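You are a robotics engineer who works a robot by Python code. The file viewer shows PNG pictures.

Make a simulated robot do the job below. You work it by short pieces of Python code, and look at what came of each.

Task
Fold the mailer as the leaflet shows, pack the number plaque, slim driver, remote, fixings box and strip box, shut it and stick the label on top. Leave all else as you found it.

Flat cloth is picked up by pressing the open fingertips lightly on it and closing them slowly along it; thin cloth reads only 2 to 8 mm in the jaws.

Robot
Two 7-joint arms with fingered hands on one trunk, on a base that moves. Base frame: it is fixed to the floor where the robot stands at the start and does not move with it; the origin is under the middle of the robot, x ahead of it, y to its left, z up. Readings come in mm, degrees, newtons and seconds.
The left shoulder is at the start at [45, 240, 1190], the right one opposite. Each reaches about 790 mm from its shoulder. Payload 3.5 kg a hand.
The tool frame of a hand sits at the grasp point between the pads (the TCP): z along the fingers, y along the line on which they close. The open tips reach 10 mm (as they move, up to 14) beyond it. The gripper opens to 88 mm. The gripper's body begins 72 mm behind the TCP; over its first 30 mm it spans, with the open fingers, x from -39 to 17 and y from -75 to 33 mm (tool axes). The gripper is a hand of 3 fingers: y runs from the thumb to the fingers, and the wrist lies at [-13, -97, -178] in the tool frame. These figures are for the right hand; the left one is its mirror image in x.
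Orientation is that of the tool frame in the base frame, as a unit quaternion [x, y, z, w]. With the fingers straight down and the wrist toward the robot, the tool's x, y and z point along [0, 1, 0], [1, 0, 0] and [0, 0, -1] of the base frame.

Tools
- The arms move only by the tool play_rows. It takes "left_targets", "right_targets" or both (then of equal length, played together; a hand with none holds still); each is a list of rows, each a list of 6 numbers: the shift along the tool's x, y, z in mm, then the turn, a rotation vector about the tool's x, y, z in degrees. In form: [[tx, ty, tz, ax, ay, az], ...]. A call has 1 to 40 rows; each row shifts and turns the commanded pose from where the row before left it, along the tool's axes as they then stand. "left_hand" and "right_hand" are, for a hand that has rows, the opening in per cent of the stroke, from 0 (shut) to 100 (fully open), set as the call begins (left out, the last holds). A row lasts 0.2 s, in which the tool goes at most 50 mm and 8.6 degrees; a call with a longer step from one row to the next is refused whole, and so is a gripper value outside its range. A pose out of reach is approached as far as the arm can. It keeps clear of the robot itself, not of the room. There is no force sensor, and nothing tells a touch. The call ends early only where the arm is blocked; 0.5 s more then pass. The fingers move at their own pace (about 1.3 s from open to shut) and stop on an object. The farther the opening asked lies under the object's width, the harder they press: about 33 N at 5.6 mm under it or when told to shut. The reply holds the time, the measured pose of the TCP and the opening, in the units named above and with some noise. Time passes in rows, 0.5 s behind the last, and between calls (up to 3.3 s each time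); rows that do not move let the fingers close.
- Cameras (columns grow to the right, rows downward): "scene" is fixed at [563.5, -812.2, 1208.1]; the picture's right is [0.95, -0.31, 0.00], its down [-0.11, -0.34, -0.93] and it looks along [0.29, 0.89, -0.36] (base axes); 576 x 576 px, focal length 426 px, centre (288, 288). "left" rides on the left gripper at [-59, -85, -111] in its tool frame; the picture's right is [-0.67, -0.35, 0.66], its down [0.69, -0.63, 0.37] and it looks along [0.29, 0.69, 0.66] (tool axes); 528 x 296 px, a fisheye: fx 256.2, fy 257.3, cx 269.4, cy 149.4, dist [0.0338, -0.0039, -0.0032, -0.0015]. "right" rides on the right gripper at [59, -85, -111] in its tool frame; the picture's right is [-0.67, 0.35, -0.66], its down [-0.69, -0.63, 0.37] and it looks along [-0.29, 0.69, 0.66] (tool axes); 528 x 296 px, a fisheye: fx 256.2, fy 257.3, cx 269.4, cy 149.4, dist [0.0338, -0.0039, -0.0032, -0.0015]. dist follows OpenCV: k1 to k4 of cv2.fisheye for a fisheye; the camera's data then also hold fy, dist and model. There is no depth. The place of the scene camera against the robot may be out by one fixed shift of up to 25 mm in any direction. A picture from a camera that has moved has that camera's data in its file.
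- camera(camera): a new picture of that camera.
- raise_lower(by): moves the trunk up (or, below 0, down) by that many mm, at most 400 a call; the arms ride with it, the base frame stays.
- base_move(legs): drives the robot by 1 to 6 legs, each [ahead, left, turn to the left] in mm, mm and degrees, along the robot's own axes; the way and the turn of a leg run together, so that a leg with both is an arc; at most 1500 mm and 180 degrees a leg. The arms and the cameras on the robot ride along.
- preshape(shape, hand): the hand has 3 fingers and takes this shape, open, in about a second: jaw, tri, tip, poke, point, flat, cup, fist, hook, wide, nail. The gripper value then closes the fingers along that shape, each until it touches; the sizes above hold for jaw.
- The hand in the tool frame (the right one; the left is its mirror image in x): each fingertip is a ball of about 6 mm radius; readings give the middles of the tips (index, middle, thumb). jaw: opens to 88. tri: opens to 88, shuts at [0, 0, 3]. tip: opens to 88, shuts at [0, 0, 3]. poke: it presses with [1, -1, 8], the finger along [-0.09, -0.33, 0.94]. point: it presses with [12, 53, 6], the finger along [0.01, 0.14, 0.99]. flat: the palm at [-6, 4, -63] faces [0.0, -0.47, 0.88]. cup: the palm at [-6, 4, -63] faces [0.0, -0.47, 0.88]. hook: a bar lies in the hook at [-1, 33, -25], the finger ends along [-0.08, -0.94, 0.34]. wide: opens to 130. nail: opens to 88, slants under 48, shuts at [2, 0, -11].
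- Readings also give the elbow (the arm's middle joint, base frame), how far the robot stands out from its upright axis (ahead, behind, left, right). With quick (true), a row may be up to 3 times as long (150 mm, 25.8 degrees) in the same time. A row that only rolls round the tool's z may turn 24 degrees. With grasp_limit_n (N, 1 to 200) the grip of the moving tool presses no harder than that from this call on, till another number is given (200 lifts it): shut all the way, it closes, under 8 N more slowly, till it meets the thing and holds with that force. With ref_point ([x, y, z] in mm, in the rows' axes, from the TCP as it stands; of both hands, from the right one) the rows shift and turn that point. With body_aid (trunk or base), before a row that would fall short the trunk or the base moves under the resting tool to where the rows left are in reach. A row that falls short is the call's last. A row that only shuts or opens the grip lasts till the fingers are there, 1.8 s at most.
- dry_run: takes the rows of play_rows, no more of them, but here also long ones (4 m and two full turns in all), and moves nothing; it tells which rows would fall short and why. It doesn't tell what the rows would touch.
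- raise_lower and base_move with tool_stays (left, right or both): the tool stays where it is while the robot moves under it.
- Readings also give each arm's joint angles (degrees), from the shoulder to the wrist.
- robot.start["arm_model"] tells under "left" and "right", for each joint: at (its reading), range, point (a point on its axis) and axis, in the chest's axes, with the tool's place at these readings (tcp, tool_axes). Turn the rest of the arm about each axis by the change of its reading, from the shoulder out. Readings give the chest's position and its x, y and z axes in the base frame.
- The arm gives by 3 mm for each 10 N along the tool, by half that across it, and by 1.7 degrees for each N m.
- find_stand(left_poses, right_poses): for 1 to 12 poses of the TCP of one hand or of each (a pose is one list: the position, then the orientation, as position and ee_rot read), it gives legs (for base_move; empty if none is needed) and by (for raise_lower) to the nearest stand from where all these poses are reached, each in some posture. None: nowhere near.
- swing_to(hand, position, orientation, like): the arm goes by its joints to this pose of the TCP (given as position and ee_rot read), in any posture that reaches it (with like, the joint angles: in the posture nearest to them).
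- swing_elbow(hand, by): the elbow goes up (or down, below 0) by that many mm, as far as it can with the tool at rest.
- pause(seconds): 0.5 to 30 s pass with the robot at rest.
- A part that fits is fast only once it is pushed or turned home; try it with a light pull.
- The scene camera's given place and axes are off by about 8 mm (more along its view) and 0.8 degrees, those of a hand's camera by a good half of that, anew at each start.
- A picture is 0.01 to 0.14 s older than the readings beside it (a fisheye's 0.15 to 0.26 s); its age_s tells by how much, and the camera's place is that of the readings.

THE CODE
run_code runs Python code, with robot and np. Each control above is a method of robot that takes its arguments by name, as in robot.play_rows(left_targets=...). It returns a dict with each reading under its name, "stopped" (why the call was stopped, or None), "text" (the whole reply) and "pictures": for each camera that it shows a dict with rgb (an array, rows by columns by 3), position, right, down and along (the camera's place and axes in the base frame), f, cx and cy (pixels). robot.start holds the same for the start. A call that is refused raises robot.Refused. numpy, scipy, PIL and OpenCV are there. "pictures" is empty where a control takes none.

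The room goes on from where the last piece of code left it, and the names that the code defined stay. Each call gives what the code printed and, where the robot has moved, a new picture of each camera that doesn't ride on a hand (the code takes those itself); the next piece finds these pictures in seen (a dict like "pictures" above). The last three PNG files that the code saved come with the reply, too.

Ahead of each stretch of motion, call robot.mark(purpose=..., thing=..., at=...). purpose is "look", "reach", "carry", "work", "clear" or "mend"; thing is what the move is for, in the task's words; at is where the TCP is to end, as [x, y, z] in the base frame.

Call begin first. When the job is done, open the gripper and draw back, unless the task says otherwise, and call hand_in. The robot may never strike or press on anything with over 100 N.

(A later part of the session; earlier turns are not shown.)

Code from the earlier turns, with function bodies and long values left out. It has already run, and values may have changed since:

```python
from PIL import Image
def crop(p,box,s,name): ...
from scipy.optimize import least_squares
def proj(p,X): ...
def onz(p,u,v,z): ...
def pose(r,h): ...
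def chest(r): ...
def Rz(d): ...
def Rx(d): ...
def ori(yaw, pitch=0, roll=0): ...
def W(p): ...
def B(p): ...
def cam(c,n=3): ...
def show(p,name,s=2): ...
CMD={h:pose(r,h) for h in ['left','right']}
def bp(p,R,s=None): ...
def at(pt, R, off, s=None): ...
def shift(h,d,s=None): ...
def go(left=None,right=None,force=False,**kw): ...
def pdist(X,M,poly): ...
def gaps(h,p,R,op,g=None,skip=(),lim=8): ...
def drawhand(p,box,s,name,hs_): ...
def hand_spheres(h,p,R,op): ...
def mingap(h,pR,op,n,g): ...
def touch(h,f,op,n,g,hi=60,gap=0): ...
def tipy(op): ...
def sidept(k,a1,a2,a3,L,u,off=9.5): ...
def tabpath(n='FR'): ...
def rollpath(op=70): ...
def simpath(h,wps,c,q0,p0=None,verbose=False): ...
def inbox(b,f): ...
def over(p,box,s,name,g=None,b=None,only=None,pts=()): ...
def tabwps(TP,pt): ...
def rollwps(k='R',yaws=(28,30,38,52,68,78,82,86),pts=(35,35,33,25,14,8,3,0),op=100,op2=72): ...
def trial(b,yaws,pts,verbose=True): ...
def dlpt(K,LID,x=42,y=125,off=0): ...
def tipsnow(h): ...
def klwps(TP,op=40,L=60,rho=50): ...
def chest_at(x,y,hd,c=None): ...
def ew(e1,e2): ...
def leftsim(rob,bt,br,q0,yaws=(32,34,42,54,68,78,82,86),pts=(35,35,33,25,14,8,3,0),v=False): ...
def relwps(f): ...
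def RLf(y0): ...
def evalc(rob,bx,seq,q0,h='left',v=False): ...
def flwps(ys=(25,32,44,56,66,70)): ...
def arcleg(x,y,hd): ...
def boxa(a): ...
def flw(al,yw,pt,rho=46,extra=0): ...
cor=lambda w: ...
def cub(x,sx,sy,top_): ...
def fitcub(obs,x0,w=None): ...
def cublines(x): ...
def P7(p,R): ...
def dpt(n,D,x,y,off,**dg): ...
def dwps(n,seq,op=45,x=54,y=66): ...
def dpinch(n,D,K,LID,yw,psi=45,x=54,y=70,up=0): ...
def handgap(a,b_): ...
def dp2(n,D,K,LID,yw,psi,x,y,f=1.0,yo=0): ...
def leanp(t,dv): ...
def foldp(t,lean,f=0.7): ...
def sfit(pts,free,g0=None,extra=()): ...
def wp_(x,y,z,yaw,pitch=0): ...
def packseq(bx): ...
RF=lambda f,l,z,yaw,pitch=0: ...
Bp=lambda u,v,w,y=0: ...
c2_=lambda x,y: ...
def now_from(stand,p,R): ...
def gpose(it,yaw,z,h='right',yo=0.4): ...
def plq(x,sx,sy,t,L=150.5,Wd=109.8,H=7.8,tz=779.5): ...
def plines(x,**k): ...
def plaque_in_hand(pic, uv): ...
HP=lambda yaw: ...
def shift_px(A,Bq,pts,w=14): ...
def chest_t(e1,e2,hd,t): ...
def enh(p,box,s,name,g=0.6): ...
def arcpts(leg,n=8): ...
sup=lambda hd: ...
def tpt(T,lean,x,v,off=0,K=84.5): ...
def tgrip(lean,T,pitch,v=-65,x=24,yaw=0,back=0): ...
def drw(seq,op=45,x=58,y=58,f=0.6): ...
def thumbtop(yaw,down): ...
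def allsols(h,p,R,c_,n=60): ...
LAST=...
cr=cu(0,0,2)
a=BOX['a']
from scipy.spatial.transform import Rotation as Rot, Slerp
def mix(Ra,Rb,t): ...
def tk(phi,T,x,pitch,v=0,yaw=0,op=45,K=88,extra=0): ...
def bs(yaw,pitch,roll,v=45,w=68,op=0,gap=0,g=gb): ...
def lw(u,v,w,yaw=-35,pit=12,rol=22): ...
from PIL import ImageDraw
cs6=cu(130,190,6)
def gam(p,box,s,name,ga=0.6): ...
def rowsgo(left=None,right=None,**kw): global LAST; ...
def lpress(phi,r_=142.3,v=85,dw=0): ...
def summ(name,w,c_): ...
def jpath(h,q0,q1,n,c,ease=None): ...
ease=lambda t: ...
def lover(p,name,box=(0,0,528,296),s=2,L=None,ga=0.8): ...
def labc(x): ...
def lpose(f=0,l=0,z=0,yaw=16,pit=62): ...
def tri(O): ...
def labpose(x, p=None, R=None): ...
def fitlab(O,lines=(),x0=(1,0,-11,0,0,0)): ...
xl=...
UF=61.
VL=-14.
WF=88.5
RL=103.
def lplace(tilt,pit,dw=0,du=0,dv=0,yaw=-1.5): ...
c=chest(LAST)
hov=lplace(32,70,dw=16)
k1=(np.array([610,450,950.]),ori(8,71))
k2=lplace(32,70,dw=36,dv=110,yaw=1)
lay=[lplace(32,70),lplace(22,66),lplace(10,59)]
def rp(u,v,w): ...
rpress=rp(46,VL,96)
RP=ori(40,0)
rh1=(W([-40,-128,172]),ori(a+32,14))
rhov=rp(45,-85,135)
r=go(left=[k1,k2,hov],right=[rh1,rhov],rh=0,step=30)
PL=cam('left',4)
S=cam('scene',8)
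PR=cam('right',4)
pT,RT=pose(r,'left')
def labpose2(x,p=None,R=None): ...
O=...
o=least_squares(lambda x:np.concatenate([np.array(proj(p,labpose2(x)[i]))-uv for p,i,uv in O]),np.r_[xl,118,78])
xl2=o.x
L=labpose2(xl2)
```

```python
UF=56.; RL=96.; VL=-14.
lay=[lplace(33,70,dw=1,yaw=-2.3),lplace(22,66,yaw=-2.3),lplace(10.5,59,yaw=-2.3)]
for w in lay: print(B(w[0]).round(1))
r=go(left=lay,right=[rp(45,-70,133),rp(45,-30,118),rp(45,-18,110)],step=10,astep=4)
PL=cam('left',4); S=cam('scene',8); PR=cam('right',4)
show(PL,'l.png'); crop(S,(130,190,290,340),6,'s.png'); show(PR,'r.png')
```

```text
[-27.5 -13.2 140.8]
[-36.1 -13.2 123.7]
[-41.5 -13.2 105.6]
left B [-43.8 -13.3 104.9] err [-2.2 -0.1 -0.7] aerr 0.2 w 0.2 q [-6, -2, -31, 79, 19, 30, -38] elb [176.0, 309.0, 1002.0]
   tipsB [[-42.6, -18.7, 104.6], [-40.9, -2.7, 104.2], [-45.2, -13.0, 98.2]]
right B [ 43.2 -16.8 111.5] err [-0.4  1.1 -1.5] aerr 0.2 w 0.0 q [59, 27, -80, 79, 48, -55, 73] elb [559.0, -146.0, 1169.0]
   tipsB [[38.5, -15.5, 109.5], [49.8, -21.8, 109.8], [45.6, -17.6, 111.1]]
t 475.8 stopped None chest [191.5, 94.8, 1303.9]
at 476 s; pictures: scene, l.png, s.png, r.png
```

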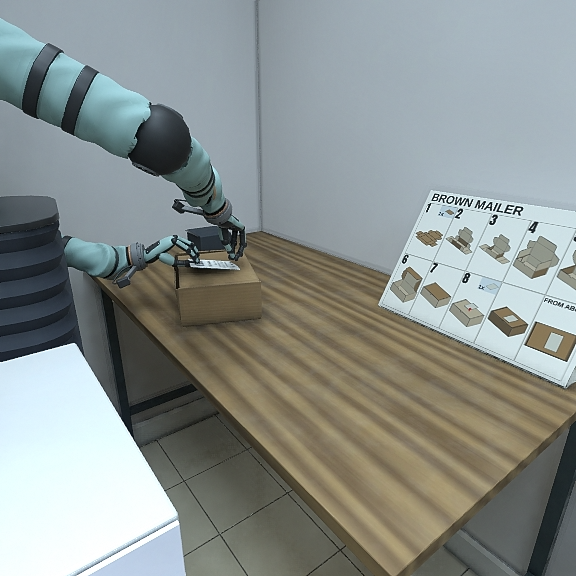

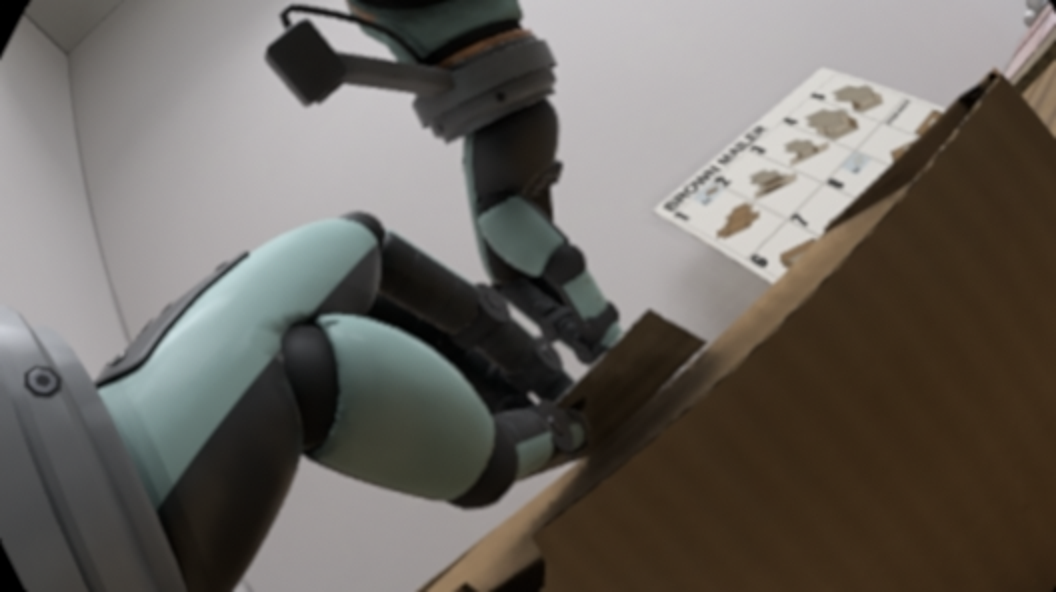

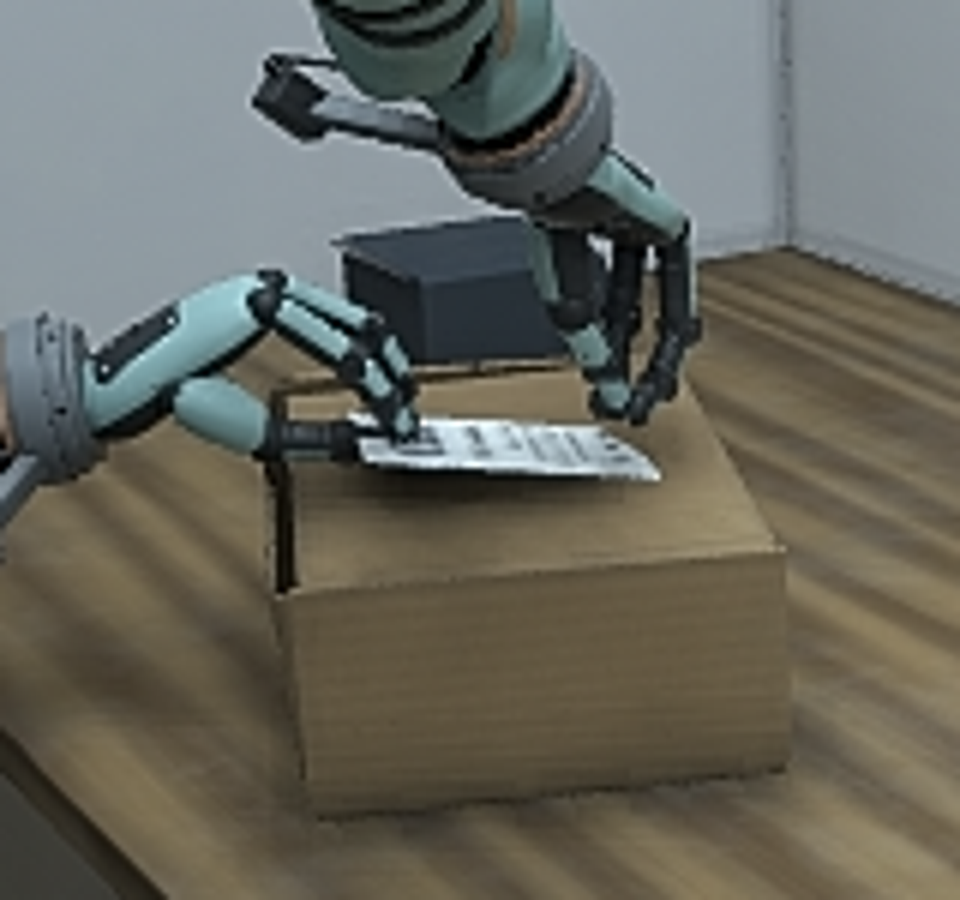

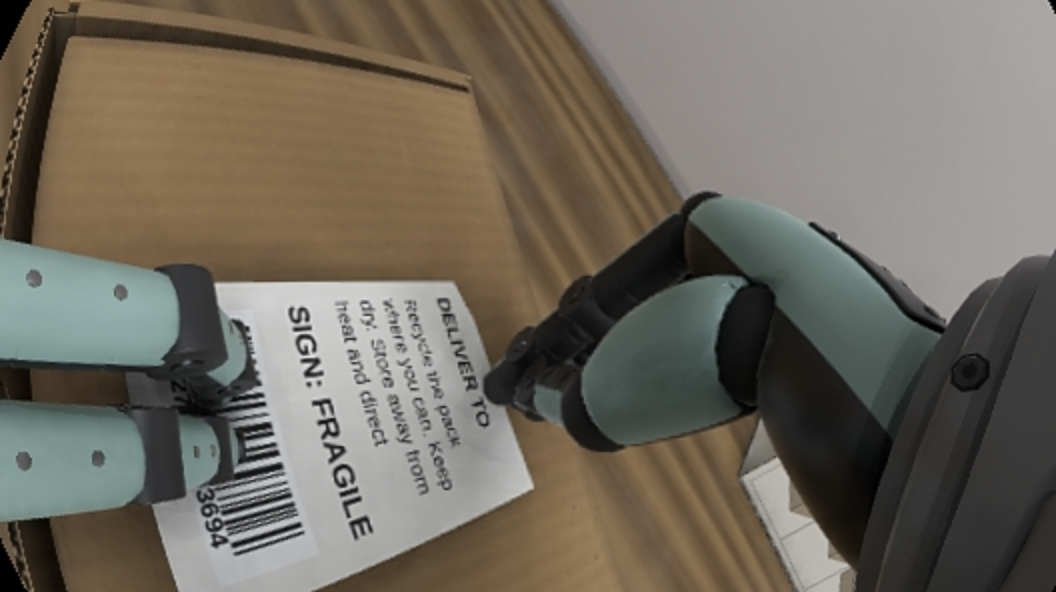

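```python
for nm,uv,w_ in (('farL',(455,281),88.5),('farR',(534,488),88.5),('backL',(471,78),89.5),('back1',(520,272),89),('back2',(610,500),89),('back3',(650,590),89),('frontL',(68,37),85),('front2',(33,238),85),('front3',(62,580),85)):
    print(nm,B(onz(PR,*cr(*uv),782+w_)).round(1))
print(B(onz(S,*cs6(661,480),782+88.5)).round(1),B(onz(S,*cs6(785,548),782+89.5)).round(1),B(onz(S,*cs6(675,357),782+89.5)).round(1))
```

```text
farL [48.1 27.5 88.5]
farR [ 56.7 -48.3  88.5]
backL [ 85.9 130.4  89.5]
back1 [80.6 30.5 89. ]
back2 [ 91.7 -64.6  89. ]
back3 [  99.  -107.4   89. ]
frontL [-85.2 117.   85. ]
front2 [-84.4  44.4  85. ]
front3 [-85.  -38.3  85. ]
[ 57.4 -46.6  88.5] [  89.6 -136.2   89.5] [ 88.4 121.4  89.5]
at 476 s; pictures: none, as the robot has not moved
```

```python
pT,RT=pose(LAST,'left')
O=[(PL,1,cr(650,310)),(PL,2,cr(706,342)),(PR,3,cr(455,281)),(PR,2,cr(534,488)),(S,2,cs6(661,480)),(S,1,cs6(362,463)),(S,0,cs6(349,414)),(S,3,cs6(601,426))]
def rs(x):
    L=labpose2(np.r_[x,113,75]); o=[np.array(proj(p,L[i]))-uv for p,i,uv in O]
    for p,i,j,uv in [(PR,0,3,cr(220,284)),(PR,1,2,cr(318,590)),(PR,0,1,cr(155,508)),(PR,0,1,cr(178,588))]:
        q_=np.array([proj(p,L[i]+(L[j]-L[i])*t) for t in np.linspace(0,1,400)]); o.append([np.linalg.norm(q_-uv,axis=1).min()])
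    return np.concatenate(o)
o=least_squares(rs,[-4,-3,-14,-20,1,1],diff_step=1e-3); print(o.x.round(1),o.fun.round(1)); L=labpose2(np.r_[o.x,113,75]); LB=np.array([B(x) for x in L]); print(LB.round(1)); e=LB[2]-LB[1]; print('heading',np.degrees(np.arctan2(e[1],e[0])))
import cv2
def topview(p,w_,name,s=3.5,ur=(-110,110),vr=(-150,150)):
    us=np.arange(ur[1],ur[0],-1/s); vs=np.arange(vr[1],vr[0],-1/s)
    gu=np.linspace(us[0],us[-1],45); gv=np.linspace(vs[0],vs[-1],61)
    M=np.array([[proj(p,W([u,v,w_])) for v in gv] for u in gu],np.float32)-0.5
    from scipy.interpolate import RectBivariateSpline as RB_
    mx=RB_(np.arange(45),np.arange(61),M[...,0])(np.linspace(0,44,len(us)),np.linspace(0,60,len(vs))).astype(np.float32)
    my=RB_(np.arange(45),np.arange(61),M[...,1])(np.linspace(0,44,len(us)),np.linspace(0,60,len(vs))).astype(np.float32)
    im=Image.fromarray(cv2.remap(p['rgb'],mx,my,cv2.INTER_CUBIC)); d=ImageDraw.Draw(im)
    for u in (-88,0,88): d.line([(0,(ur[1]-u)*s),(im.width,(ur[1]-u)*s)],fill='red')
    for v in (-122,0,122): d.line([((vr[1]-v)*s,0),((vr[1]-v)*s,im.height)],fill='red')
    im.save(name)
topview(PR,88.5,'r.png'); topview(S,88.5,'s.png')
```

```text
[ -2.5  -6.8 -13.3 -22.    4.2  -4.4] [-0.2  0.1 -0.8  0.6  1.3  0.7 -1.  -1.  -1.  -0.5 -0.1 -0.5 -0.9 -0.4
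  3.1  0.6  0.7  0.2  0.9  0.4]
[[-60.9  22.1 104.2]
 [-56.6 -52.7 107.5]
 [ 54.9 -47.1  90. ]
 [ 50.6  27.7  86.6]]
heading 2.847877748227712
at 476 s; pictures: r.png, s.png
```

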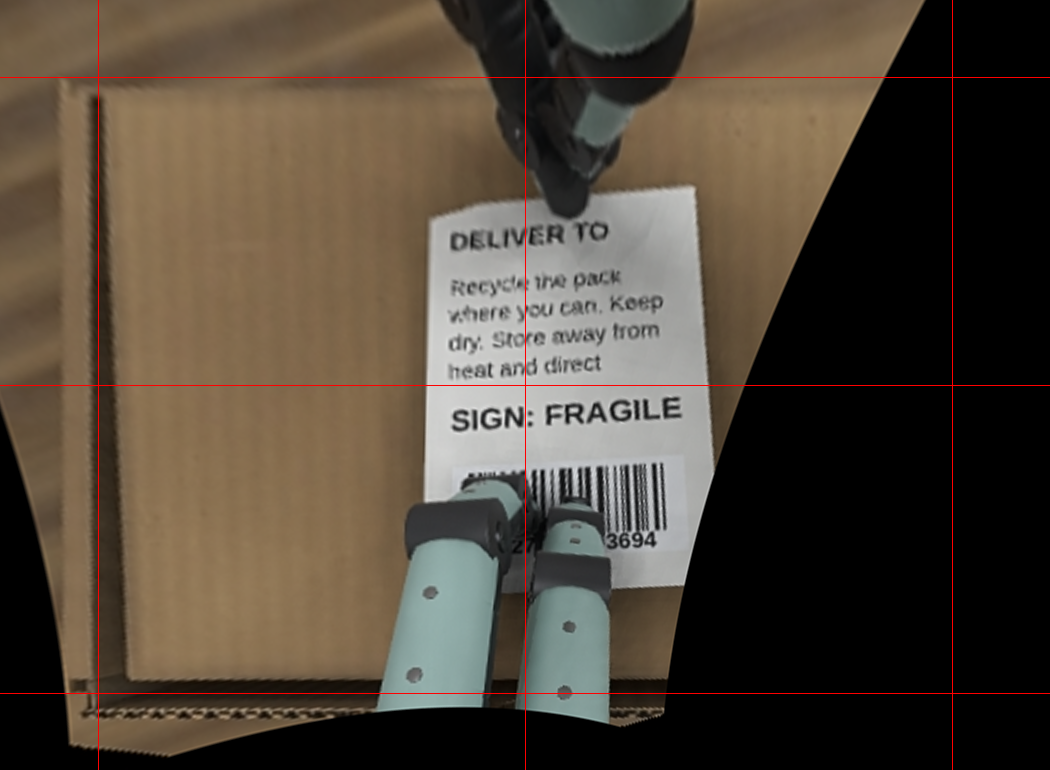

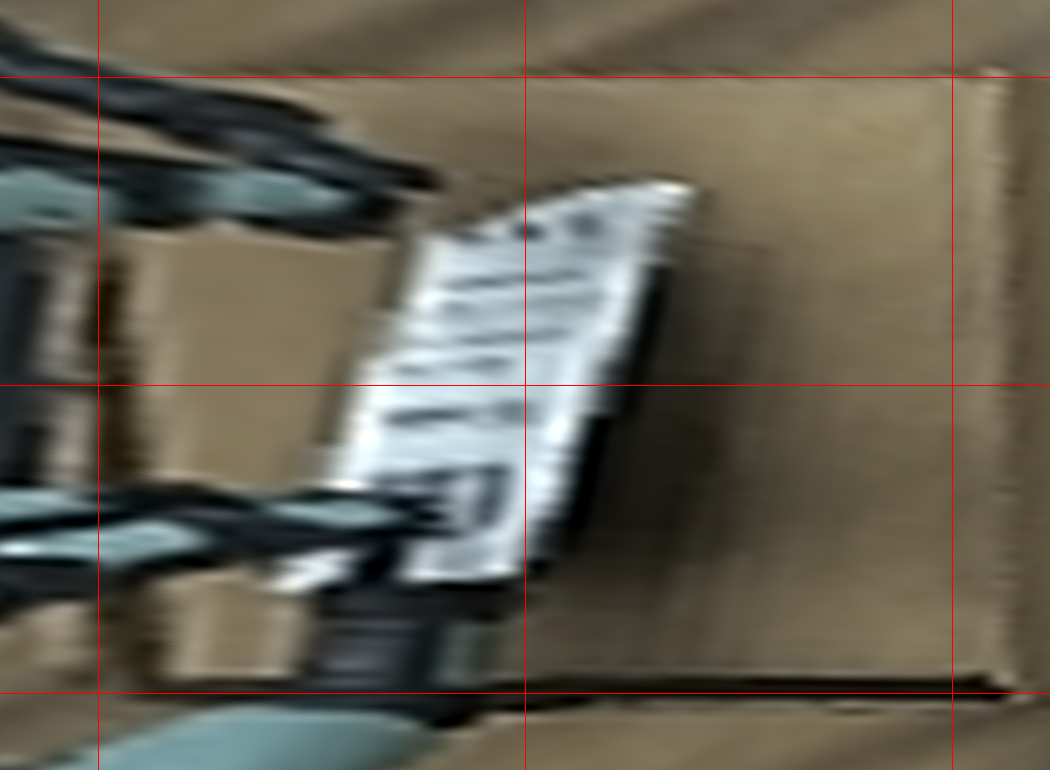

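```python
pc=W([-3,-12.5,97]); Qw=Rz(a)@Rz(-3)@Rx(2)@Rz(-a)
p0,R0=CMD['left']; lfix=(pc+Qw@(p0-pc)+Rz(a)@np.array([3,-1.5,1.5]),Qw@R0)
print(Rx(2)@[0,1,0])
robot.mark(purpose='work',thing='label',at=[float(x) for x in rp(45,-17,97.5)[0]])
r=rowsgo(left=[((p0+lfix[0])/2,mix(R0,lfix[1],0.5)),lfix,lfix,lfix],right=[rp(45,-17,107),rp(45,-17,104),rp(45,-17,100.5),rp(45,-17,97.5)])
PL=cam('left',4); S=cam('scene',8); PR=cam('right',4)
show(PL,'l.png'); crop(S,(130,190,290,340),6,'s.png'); topview(PR,88.5,'r.png')
```

```text
[0.         0.99939083 0.0348995 ]
left B [-41.3 -11.6 108.1] err [-2.7  1.3  1.1] aerr 0.3 w 0.2 q [-4, 1, -32, 80, 19, 28, -37] elb [184.0, 328.0, 1005.0]
   tipsB [[-40.4, -17.1, 107.6], [-37.9, -1.2, 107.7], [-44.3, -10.8, 101.7]]
right B [ 42.5 -16.6  99.4] err [-1.1  0.2 -1.1] aerr 0.2 w 0.0 q [58, 26, -80, 77, 46, -54, 72] elb [556.0, -138.0, 1164.0]
   tipsB [[37.8, -15.4, 97.4], [49.1, -21.7, 97.7], [44.9, -17.5, 99.0]]
t 476.8 stopped None chest [191.3, 94.4, 1303.9]
at 477 s; pictures: scene, l.png, s.png, r.png
```

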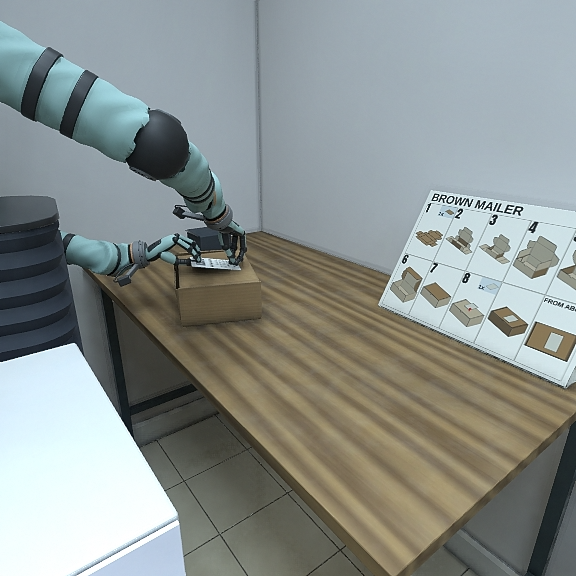

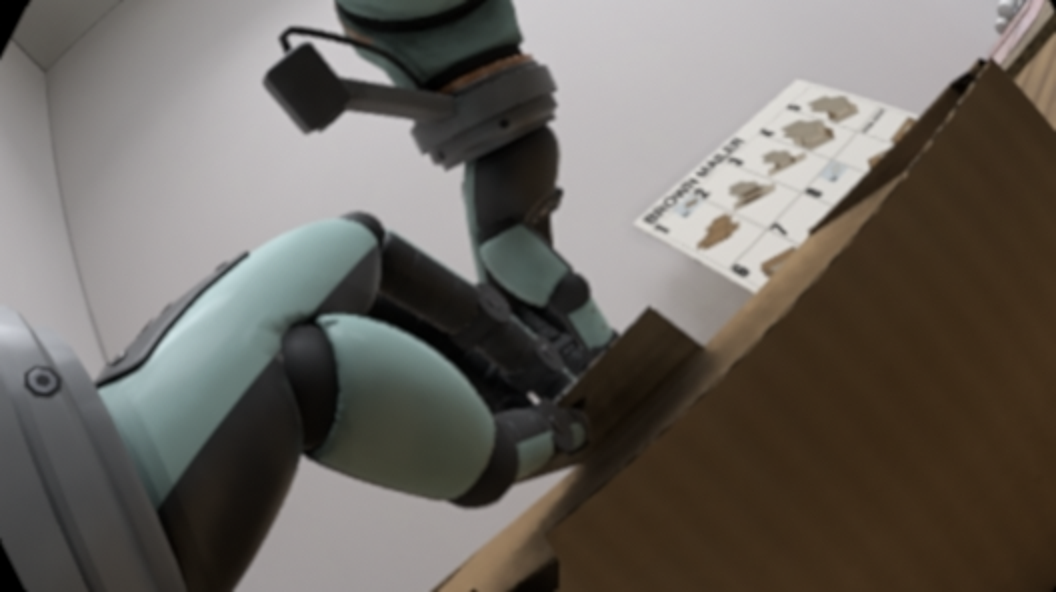

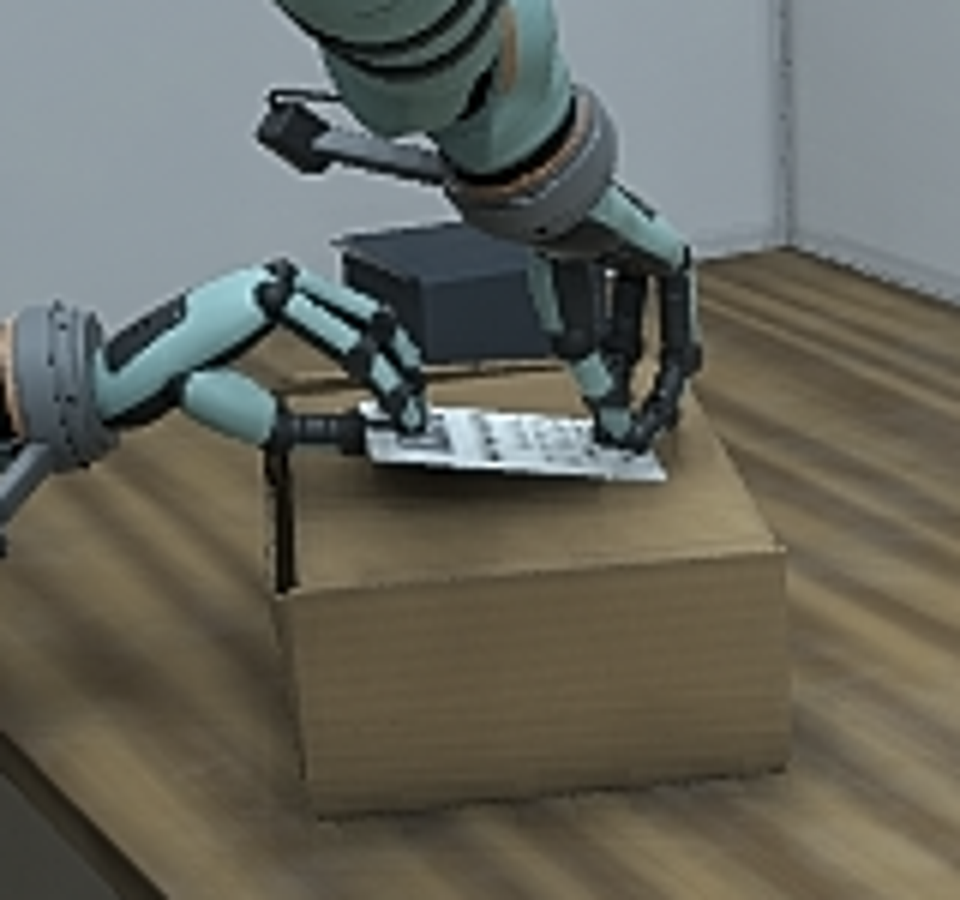

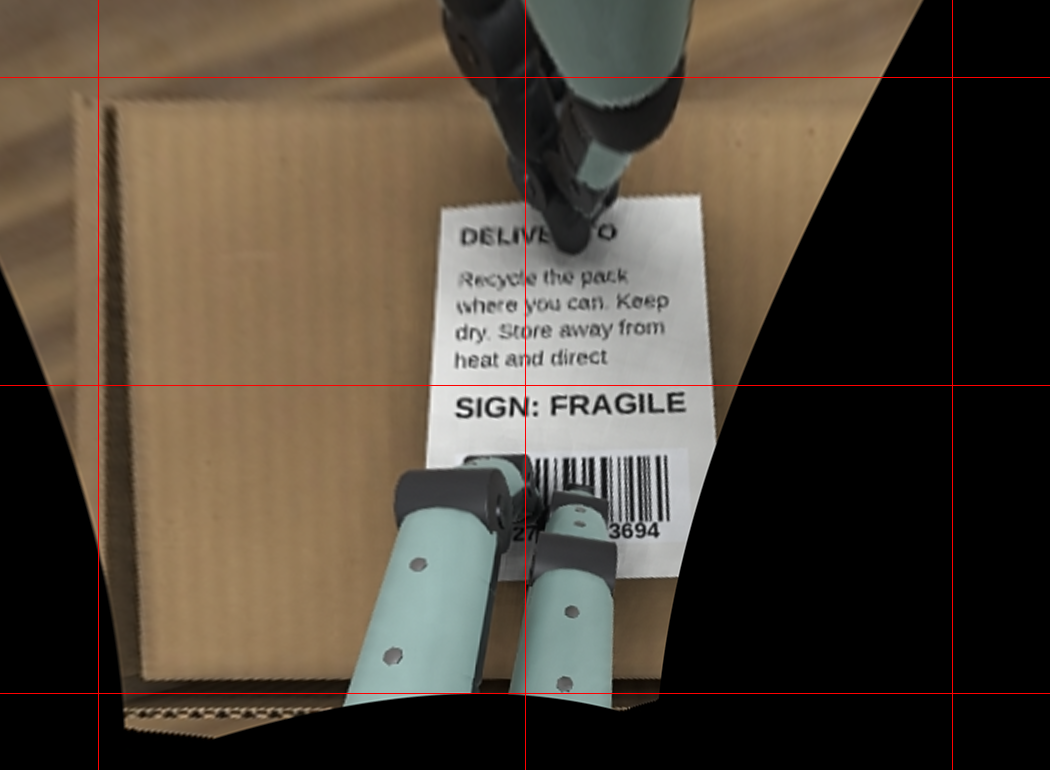

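```python
robot.mark(purpose='clear',thing='label',at=[float(x) for x in shift('left',[-34,0,5])[0]])
l0=shift('left',[0,0,0.7]); l1=shift('left',[0,0,1.5]); l2=shift('left',[-9,0,1.5]); l3=shift('left',[-21,0,2]); l4=shift('left',[-34,0,5])
r=rowsgo(left=[l0,l1,l1,l2,l3,l4],right=[rp(45,-17,96),rp(45,-17,95.5),rp(45,-17,95.5),rp(45,-17,95.5),rp(45,-17,94.5),rp(45,-17,93.5)],left_hand=10)
PL=cam('left',4); S=cam('scene',8); PR=cam('right',4)
show(PL,'l.png'); crop(S,(130,190,290,340),6,'s.png'); topview(PR,87.5,'r.png')
```

```text
left B [-74.1 -11.6 110.6] err [-1.6  1.3 -1.4] aerr 0.2 w 12.8 q [-11, 3, -33, 87, 19, 26, -37] elb [143.0, 335.0, 1002.0]
   tipsB [[-64.6, -18.0, 118.6], [-64.5, -3.3, 119.7], [-78.7, -10.3, 97.1]]
right B [ 42.6 -17.1  95.5] err [-1.  -0.3 -1. ] aerr 0.1 w 0.0 q [58, 26, -80, 76, 46, -53, 72] elb [556.0, -139.0, 1162.0]
   tipsB [[37.3, -14.8, 94.8], [49.2, -22.2, 93.8], [45.0, -18.0, 95.1]]
t 478.6 stopped None chest [191.6, 94.6, 1303.9]
at 479 s; pictures: scene, l.png, s.png, r.png
```

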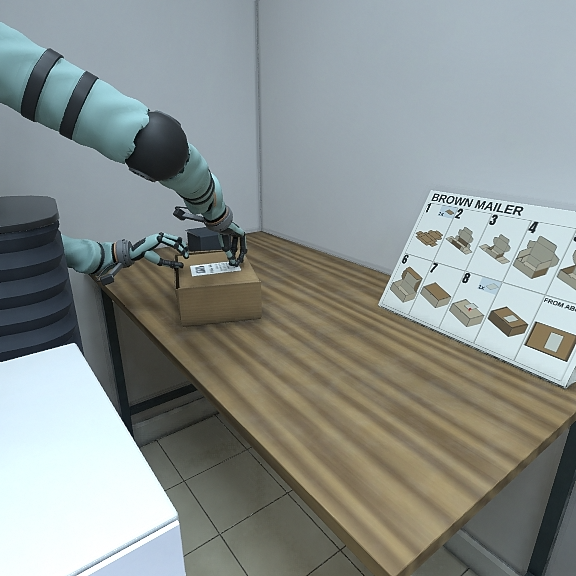

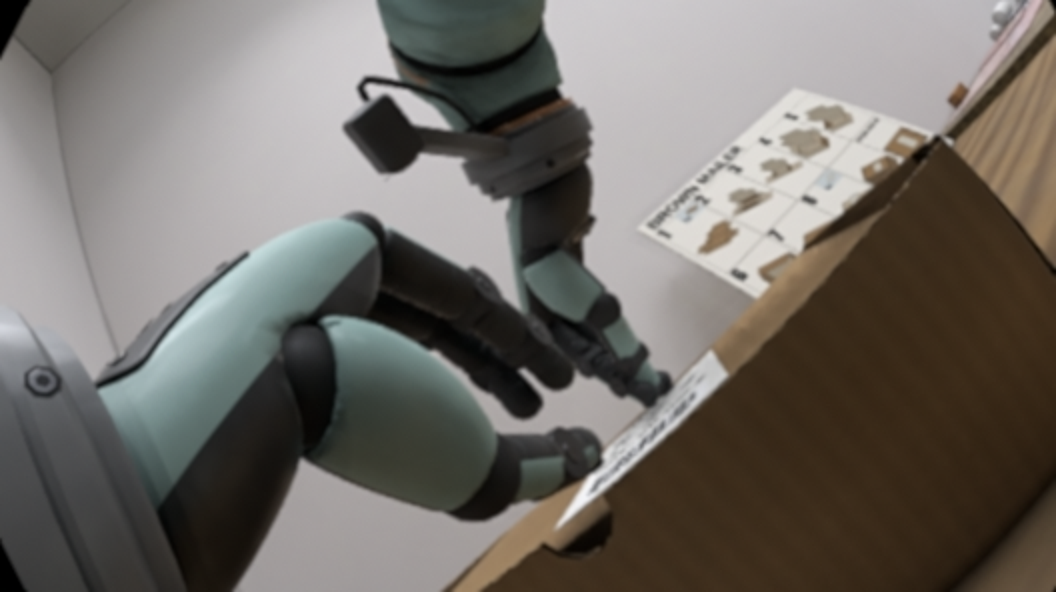

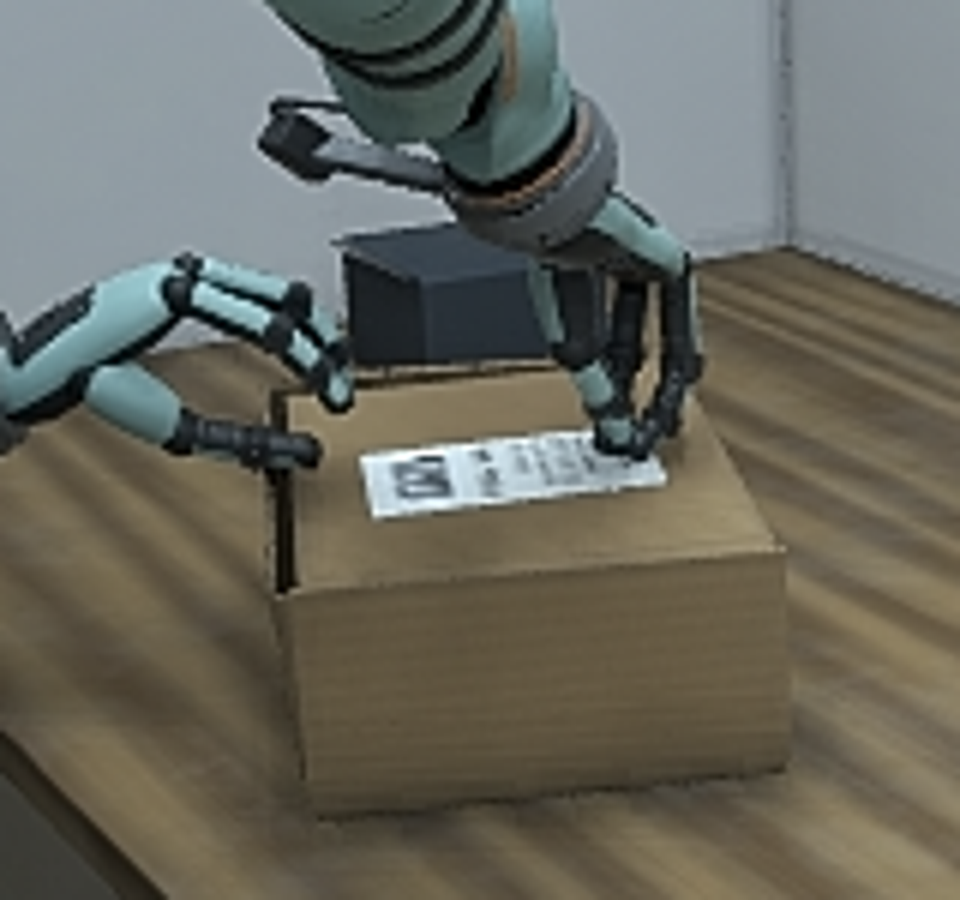

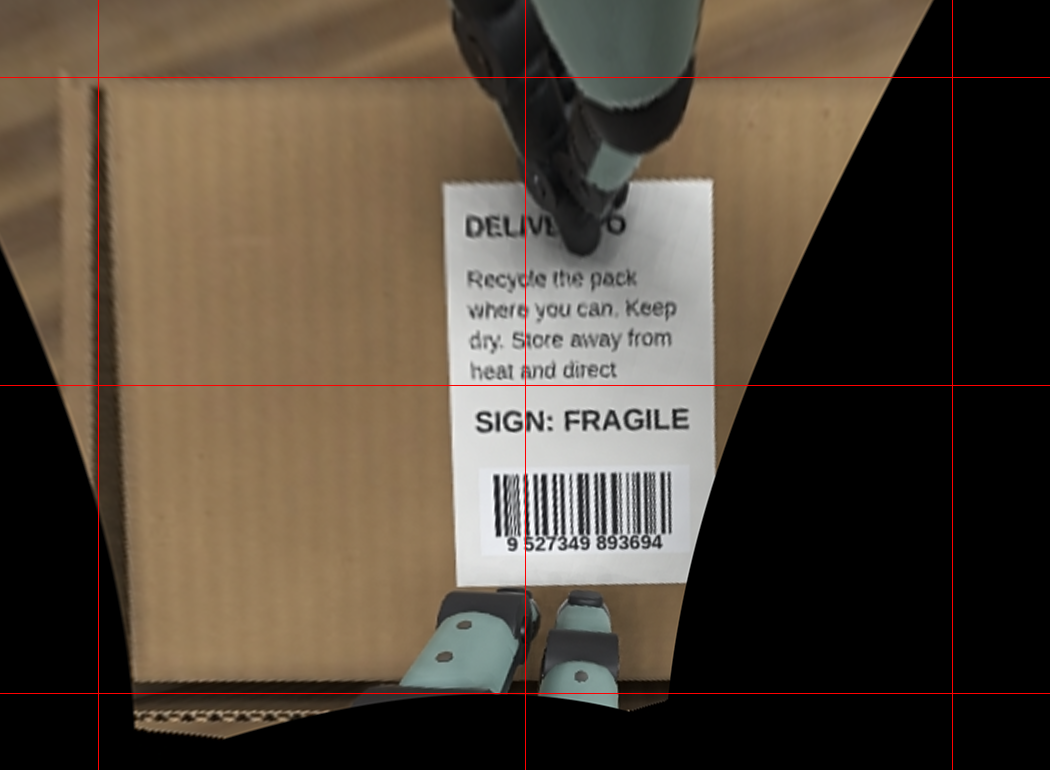

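```python
wl=[bp([-92,0,140],ori(-3,57)),bp([-100,110,185],ori(0,55)),bp([-110,230,205],ori(8,55))]
res=simpath('left',wl,chest(LAST),LAST['left_joint angles'],verbose=True)
robot.mark(purpose='work',thing='label',at=[float(x) for x in rp(44,-17,88.5)[0]])
r=go(left=wl,right=[rp(45,-17,88.5)+(2,),rp(45,-17,88.4)+(0.03,)],step=36)
PL=cam('left',4); S=cam('scene',8); PR=cam('right',4)
crop(S,(130,190,290,340),6,'s.png'); topview(PR,87.5,'r.png')
```

```text
[-17.   2. -31.  97.  22.  18. -37.] [ 114.  317. 1010.] [672. 517. 241.] 0.0
   [-19.  10. -19. 112.  32.   2. -29.] [  95.  361. 1015.] [672. 525. 194.] 0.0
   [-18.  17.  -5. 114.  38.  -1. -23.] [  91.  403. 1023.] [721. 625. 154.] 0.0
left B [-111.2  230.5  205.2] err [-1.2  0.5  0.2] aerr 0.2 w 12.8 q [-18, 17, -5, 114, 36, -2, -20] elb [88.0, 403.0, 1021.0]
   tipsB [[-99.9, 226.8, 212.6], [-103.2, 241.2, 213.4], [-116.8, 230.3, 192.0]]
right B [ 42.9 -16.4  95.3] err [-0.7  0.5  3.9] aerr 0.3 w 0.0 q [58, 25, -80, 76, 46, -53, 72] elb [554.0, -135.0, 1161.0]
   tipsB [[37.6, -14.1, 94.6], [49.5, -22.1, 94.0], [45.3, -17.3, 94.9]]
t 481.4 stopped None chest [190.7, 93.4, 1303.2]
at 481 s; pictures: scene, s.png, r.png
```

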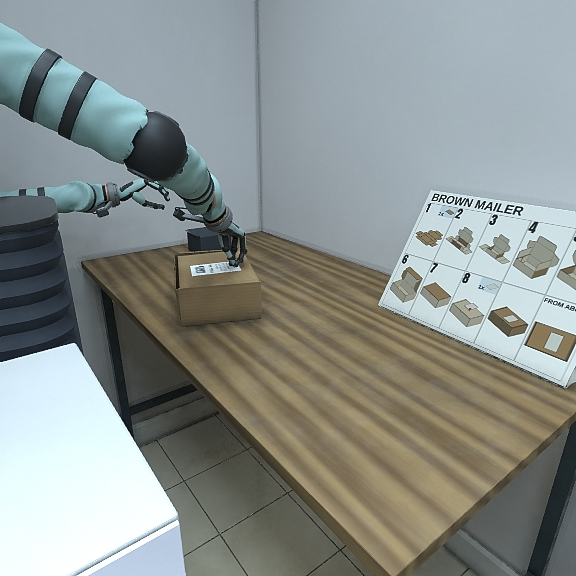

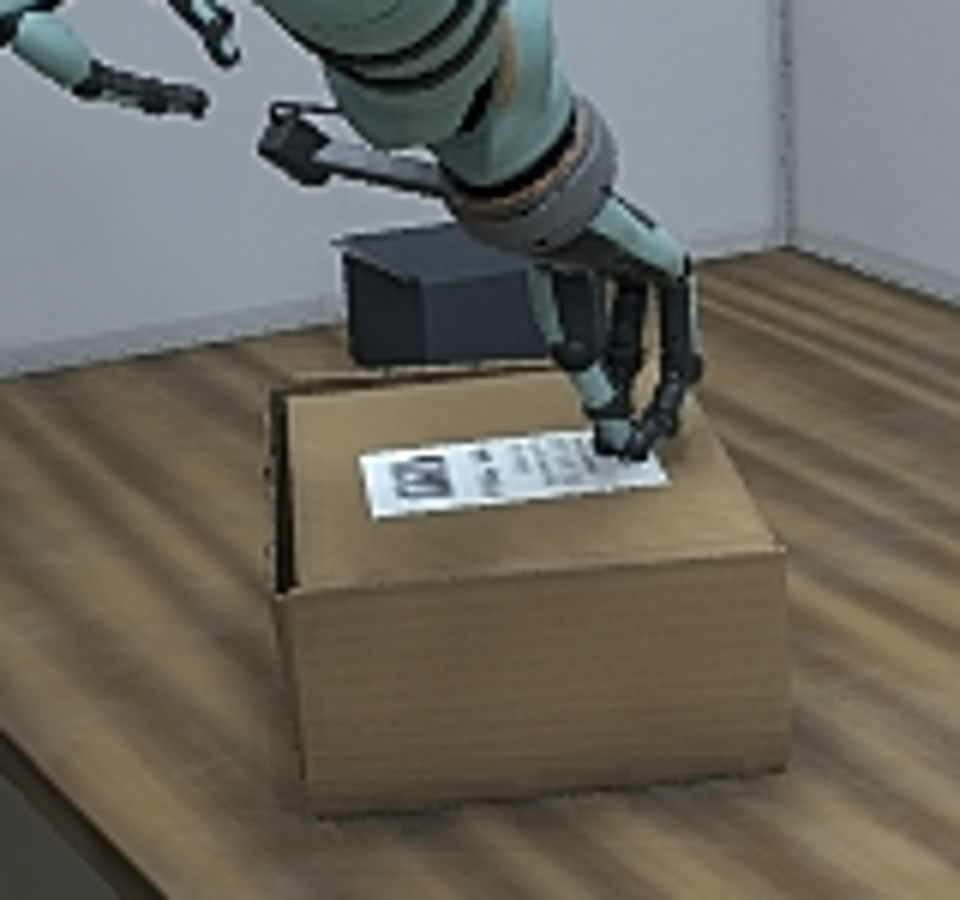

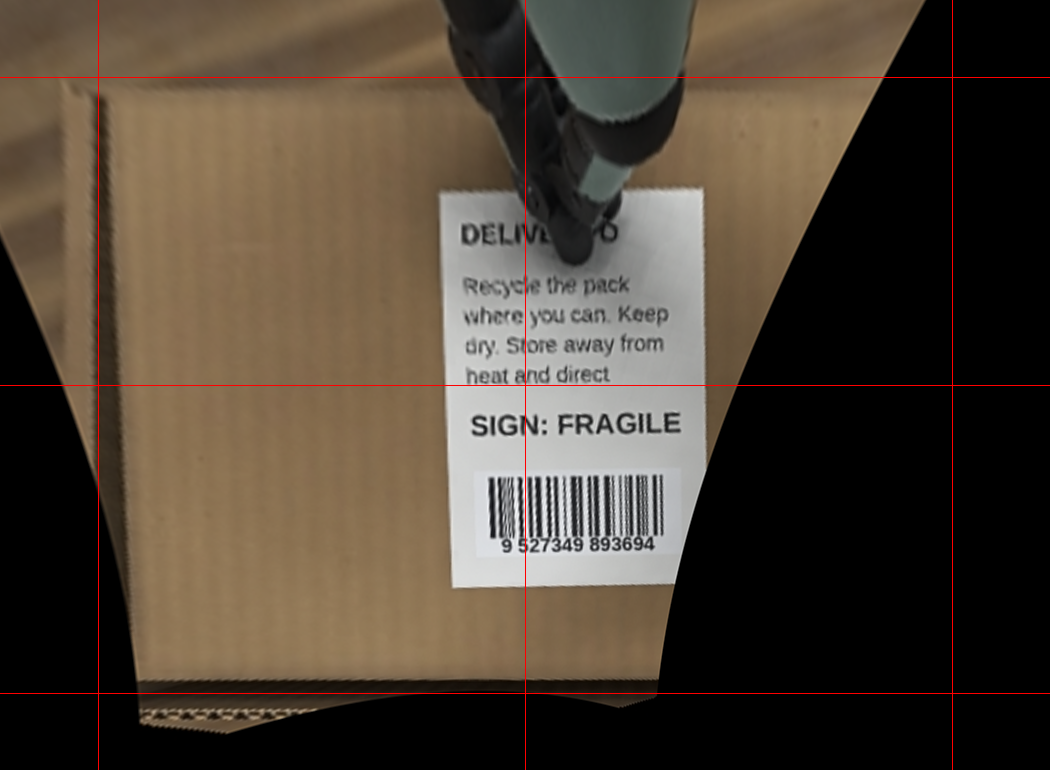

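```python
robot.mark(purpose='work',thing='label',at=[float(x) for x in rp(1,-16,87.6)[0]])
r=rowsgo(right=[rp(43,-17,100),rp(22,-16.5,104),rp(3,-16,100),rp(1,-16,93),rp(1,-16,89.5),rp(1,-16,87.6),rp(1,-16,87.6),rp(1,-16,87.6)])
S1_=cam('scene',8); PR=cam('right',4)
crop(S1_,(130,190,290,340),6,'s.png'); topview(PR,87,'r.png')
```

```text
right B [ -2.  -13.9  94.8] err [-1.5  1.9  4.2] aerr 0.3 w 0.0 q [55, 26, -80, 85, 41, -60, 80] elb [547.0, -143.0, 1150.0]
   tipsB [[-7.3, -11.6, 94.1], [5.3, -19.1, 94.2], [0.5, -14.8, 94.4]]
t 483.0 stopped None chest [191.3, 94.0, 1301.8]
at 483 s; pictures: scene, s.png, r.png
```

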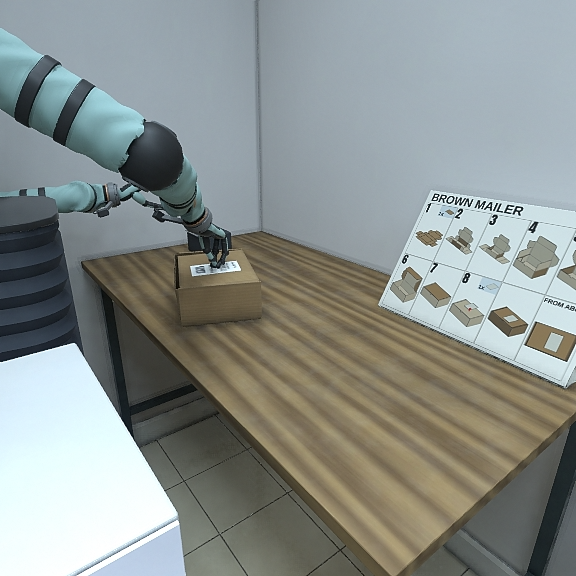

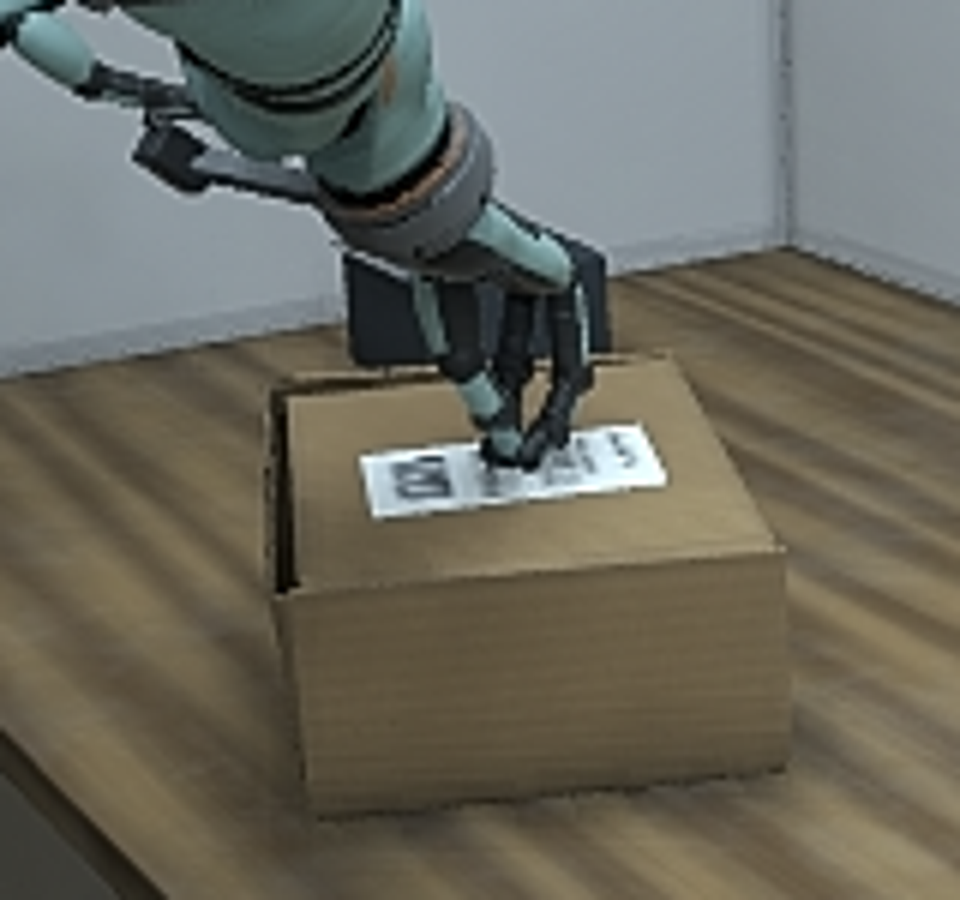

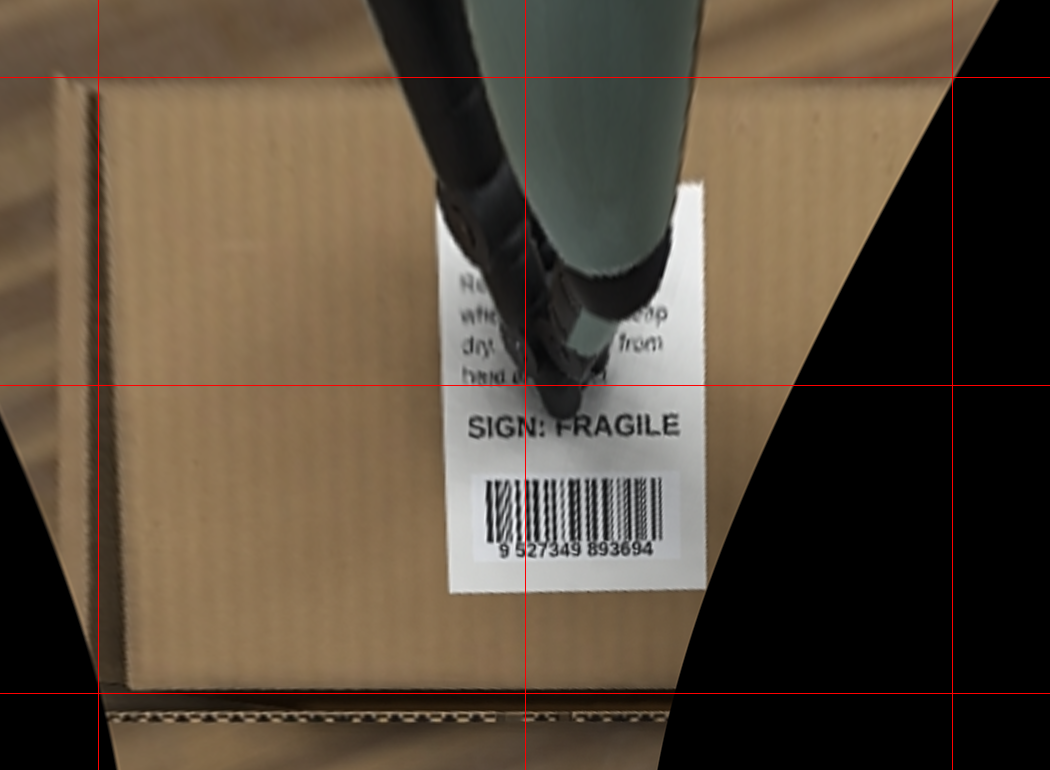

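```python
robot.mark(purpose='work',thing='label',at=[float(x) for x in rp(-42,-16,87)[0]])
r=rowsgo(right=[rp(1,-16,91.4),rp(-5,-16,91.3),rp(-11,-16,91.1)])
S2_=cam('scene',8); PR=cam('right',4)
crop(S2_,(130,190,290,340),6,'s.png'); topview(PR,87,'r.png')
d=np.abs(S2_['rgb'].astype(float)-S1_['rgb'].astype(float)).mean(2); Image.fromarray(np.clip(d*4,0,255).astype(np.uint8)).crop((130,190,290,340)).resize((960,900)).save('t.png')
```

```text
right B [-12.  -13.4  94.7] err [0.4 2.5 0.6] aerr 0.1 w 0.0 q [54, 26, -80, 88, 40, -63, 82] elb [543.0, -147.0, 1146.0]
   tipsB [[-17.3, -11.0, 94.0], [-5.1, -18.4, 91.4], [-9.6, -14.2, 94.3]]
t 484.1 stopped None chest [191.7, 94.1, 1301.7]
at 484 s; pictures: scene, s.png, r.png, t.png
```

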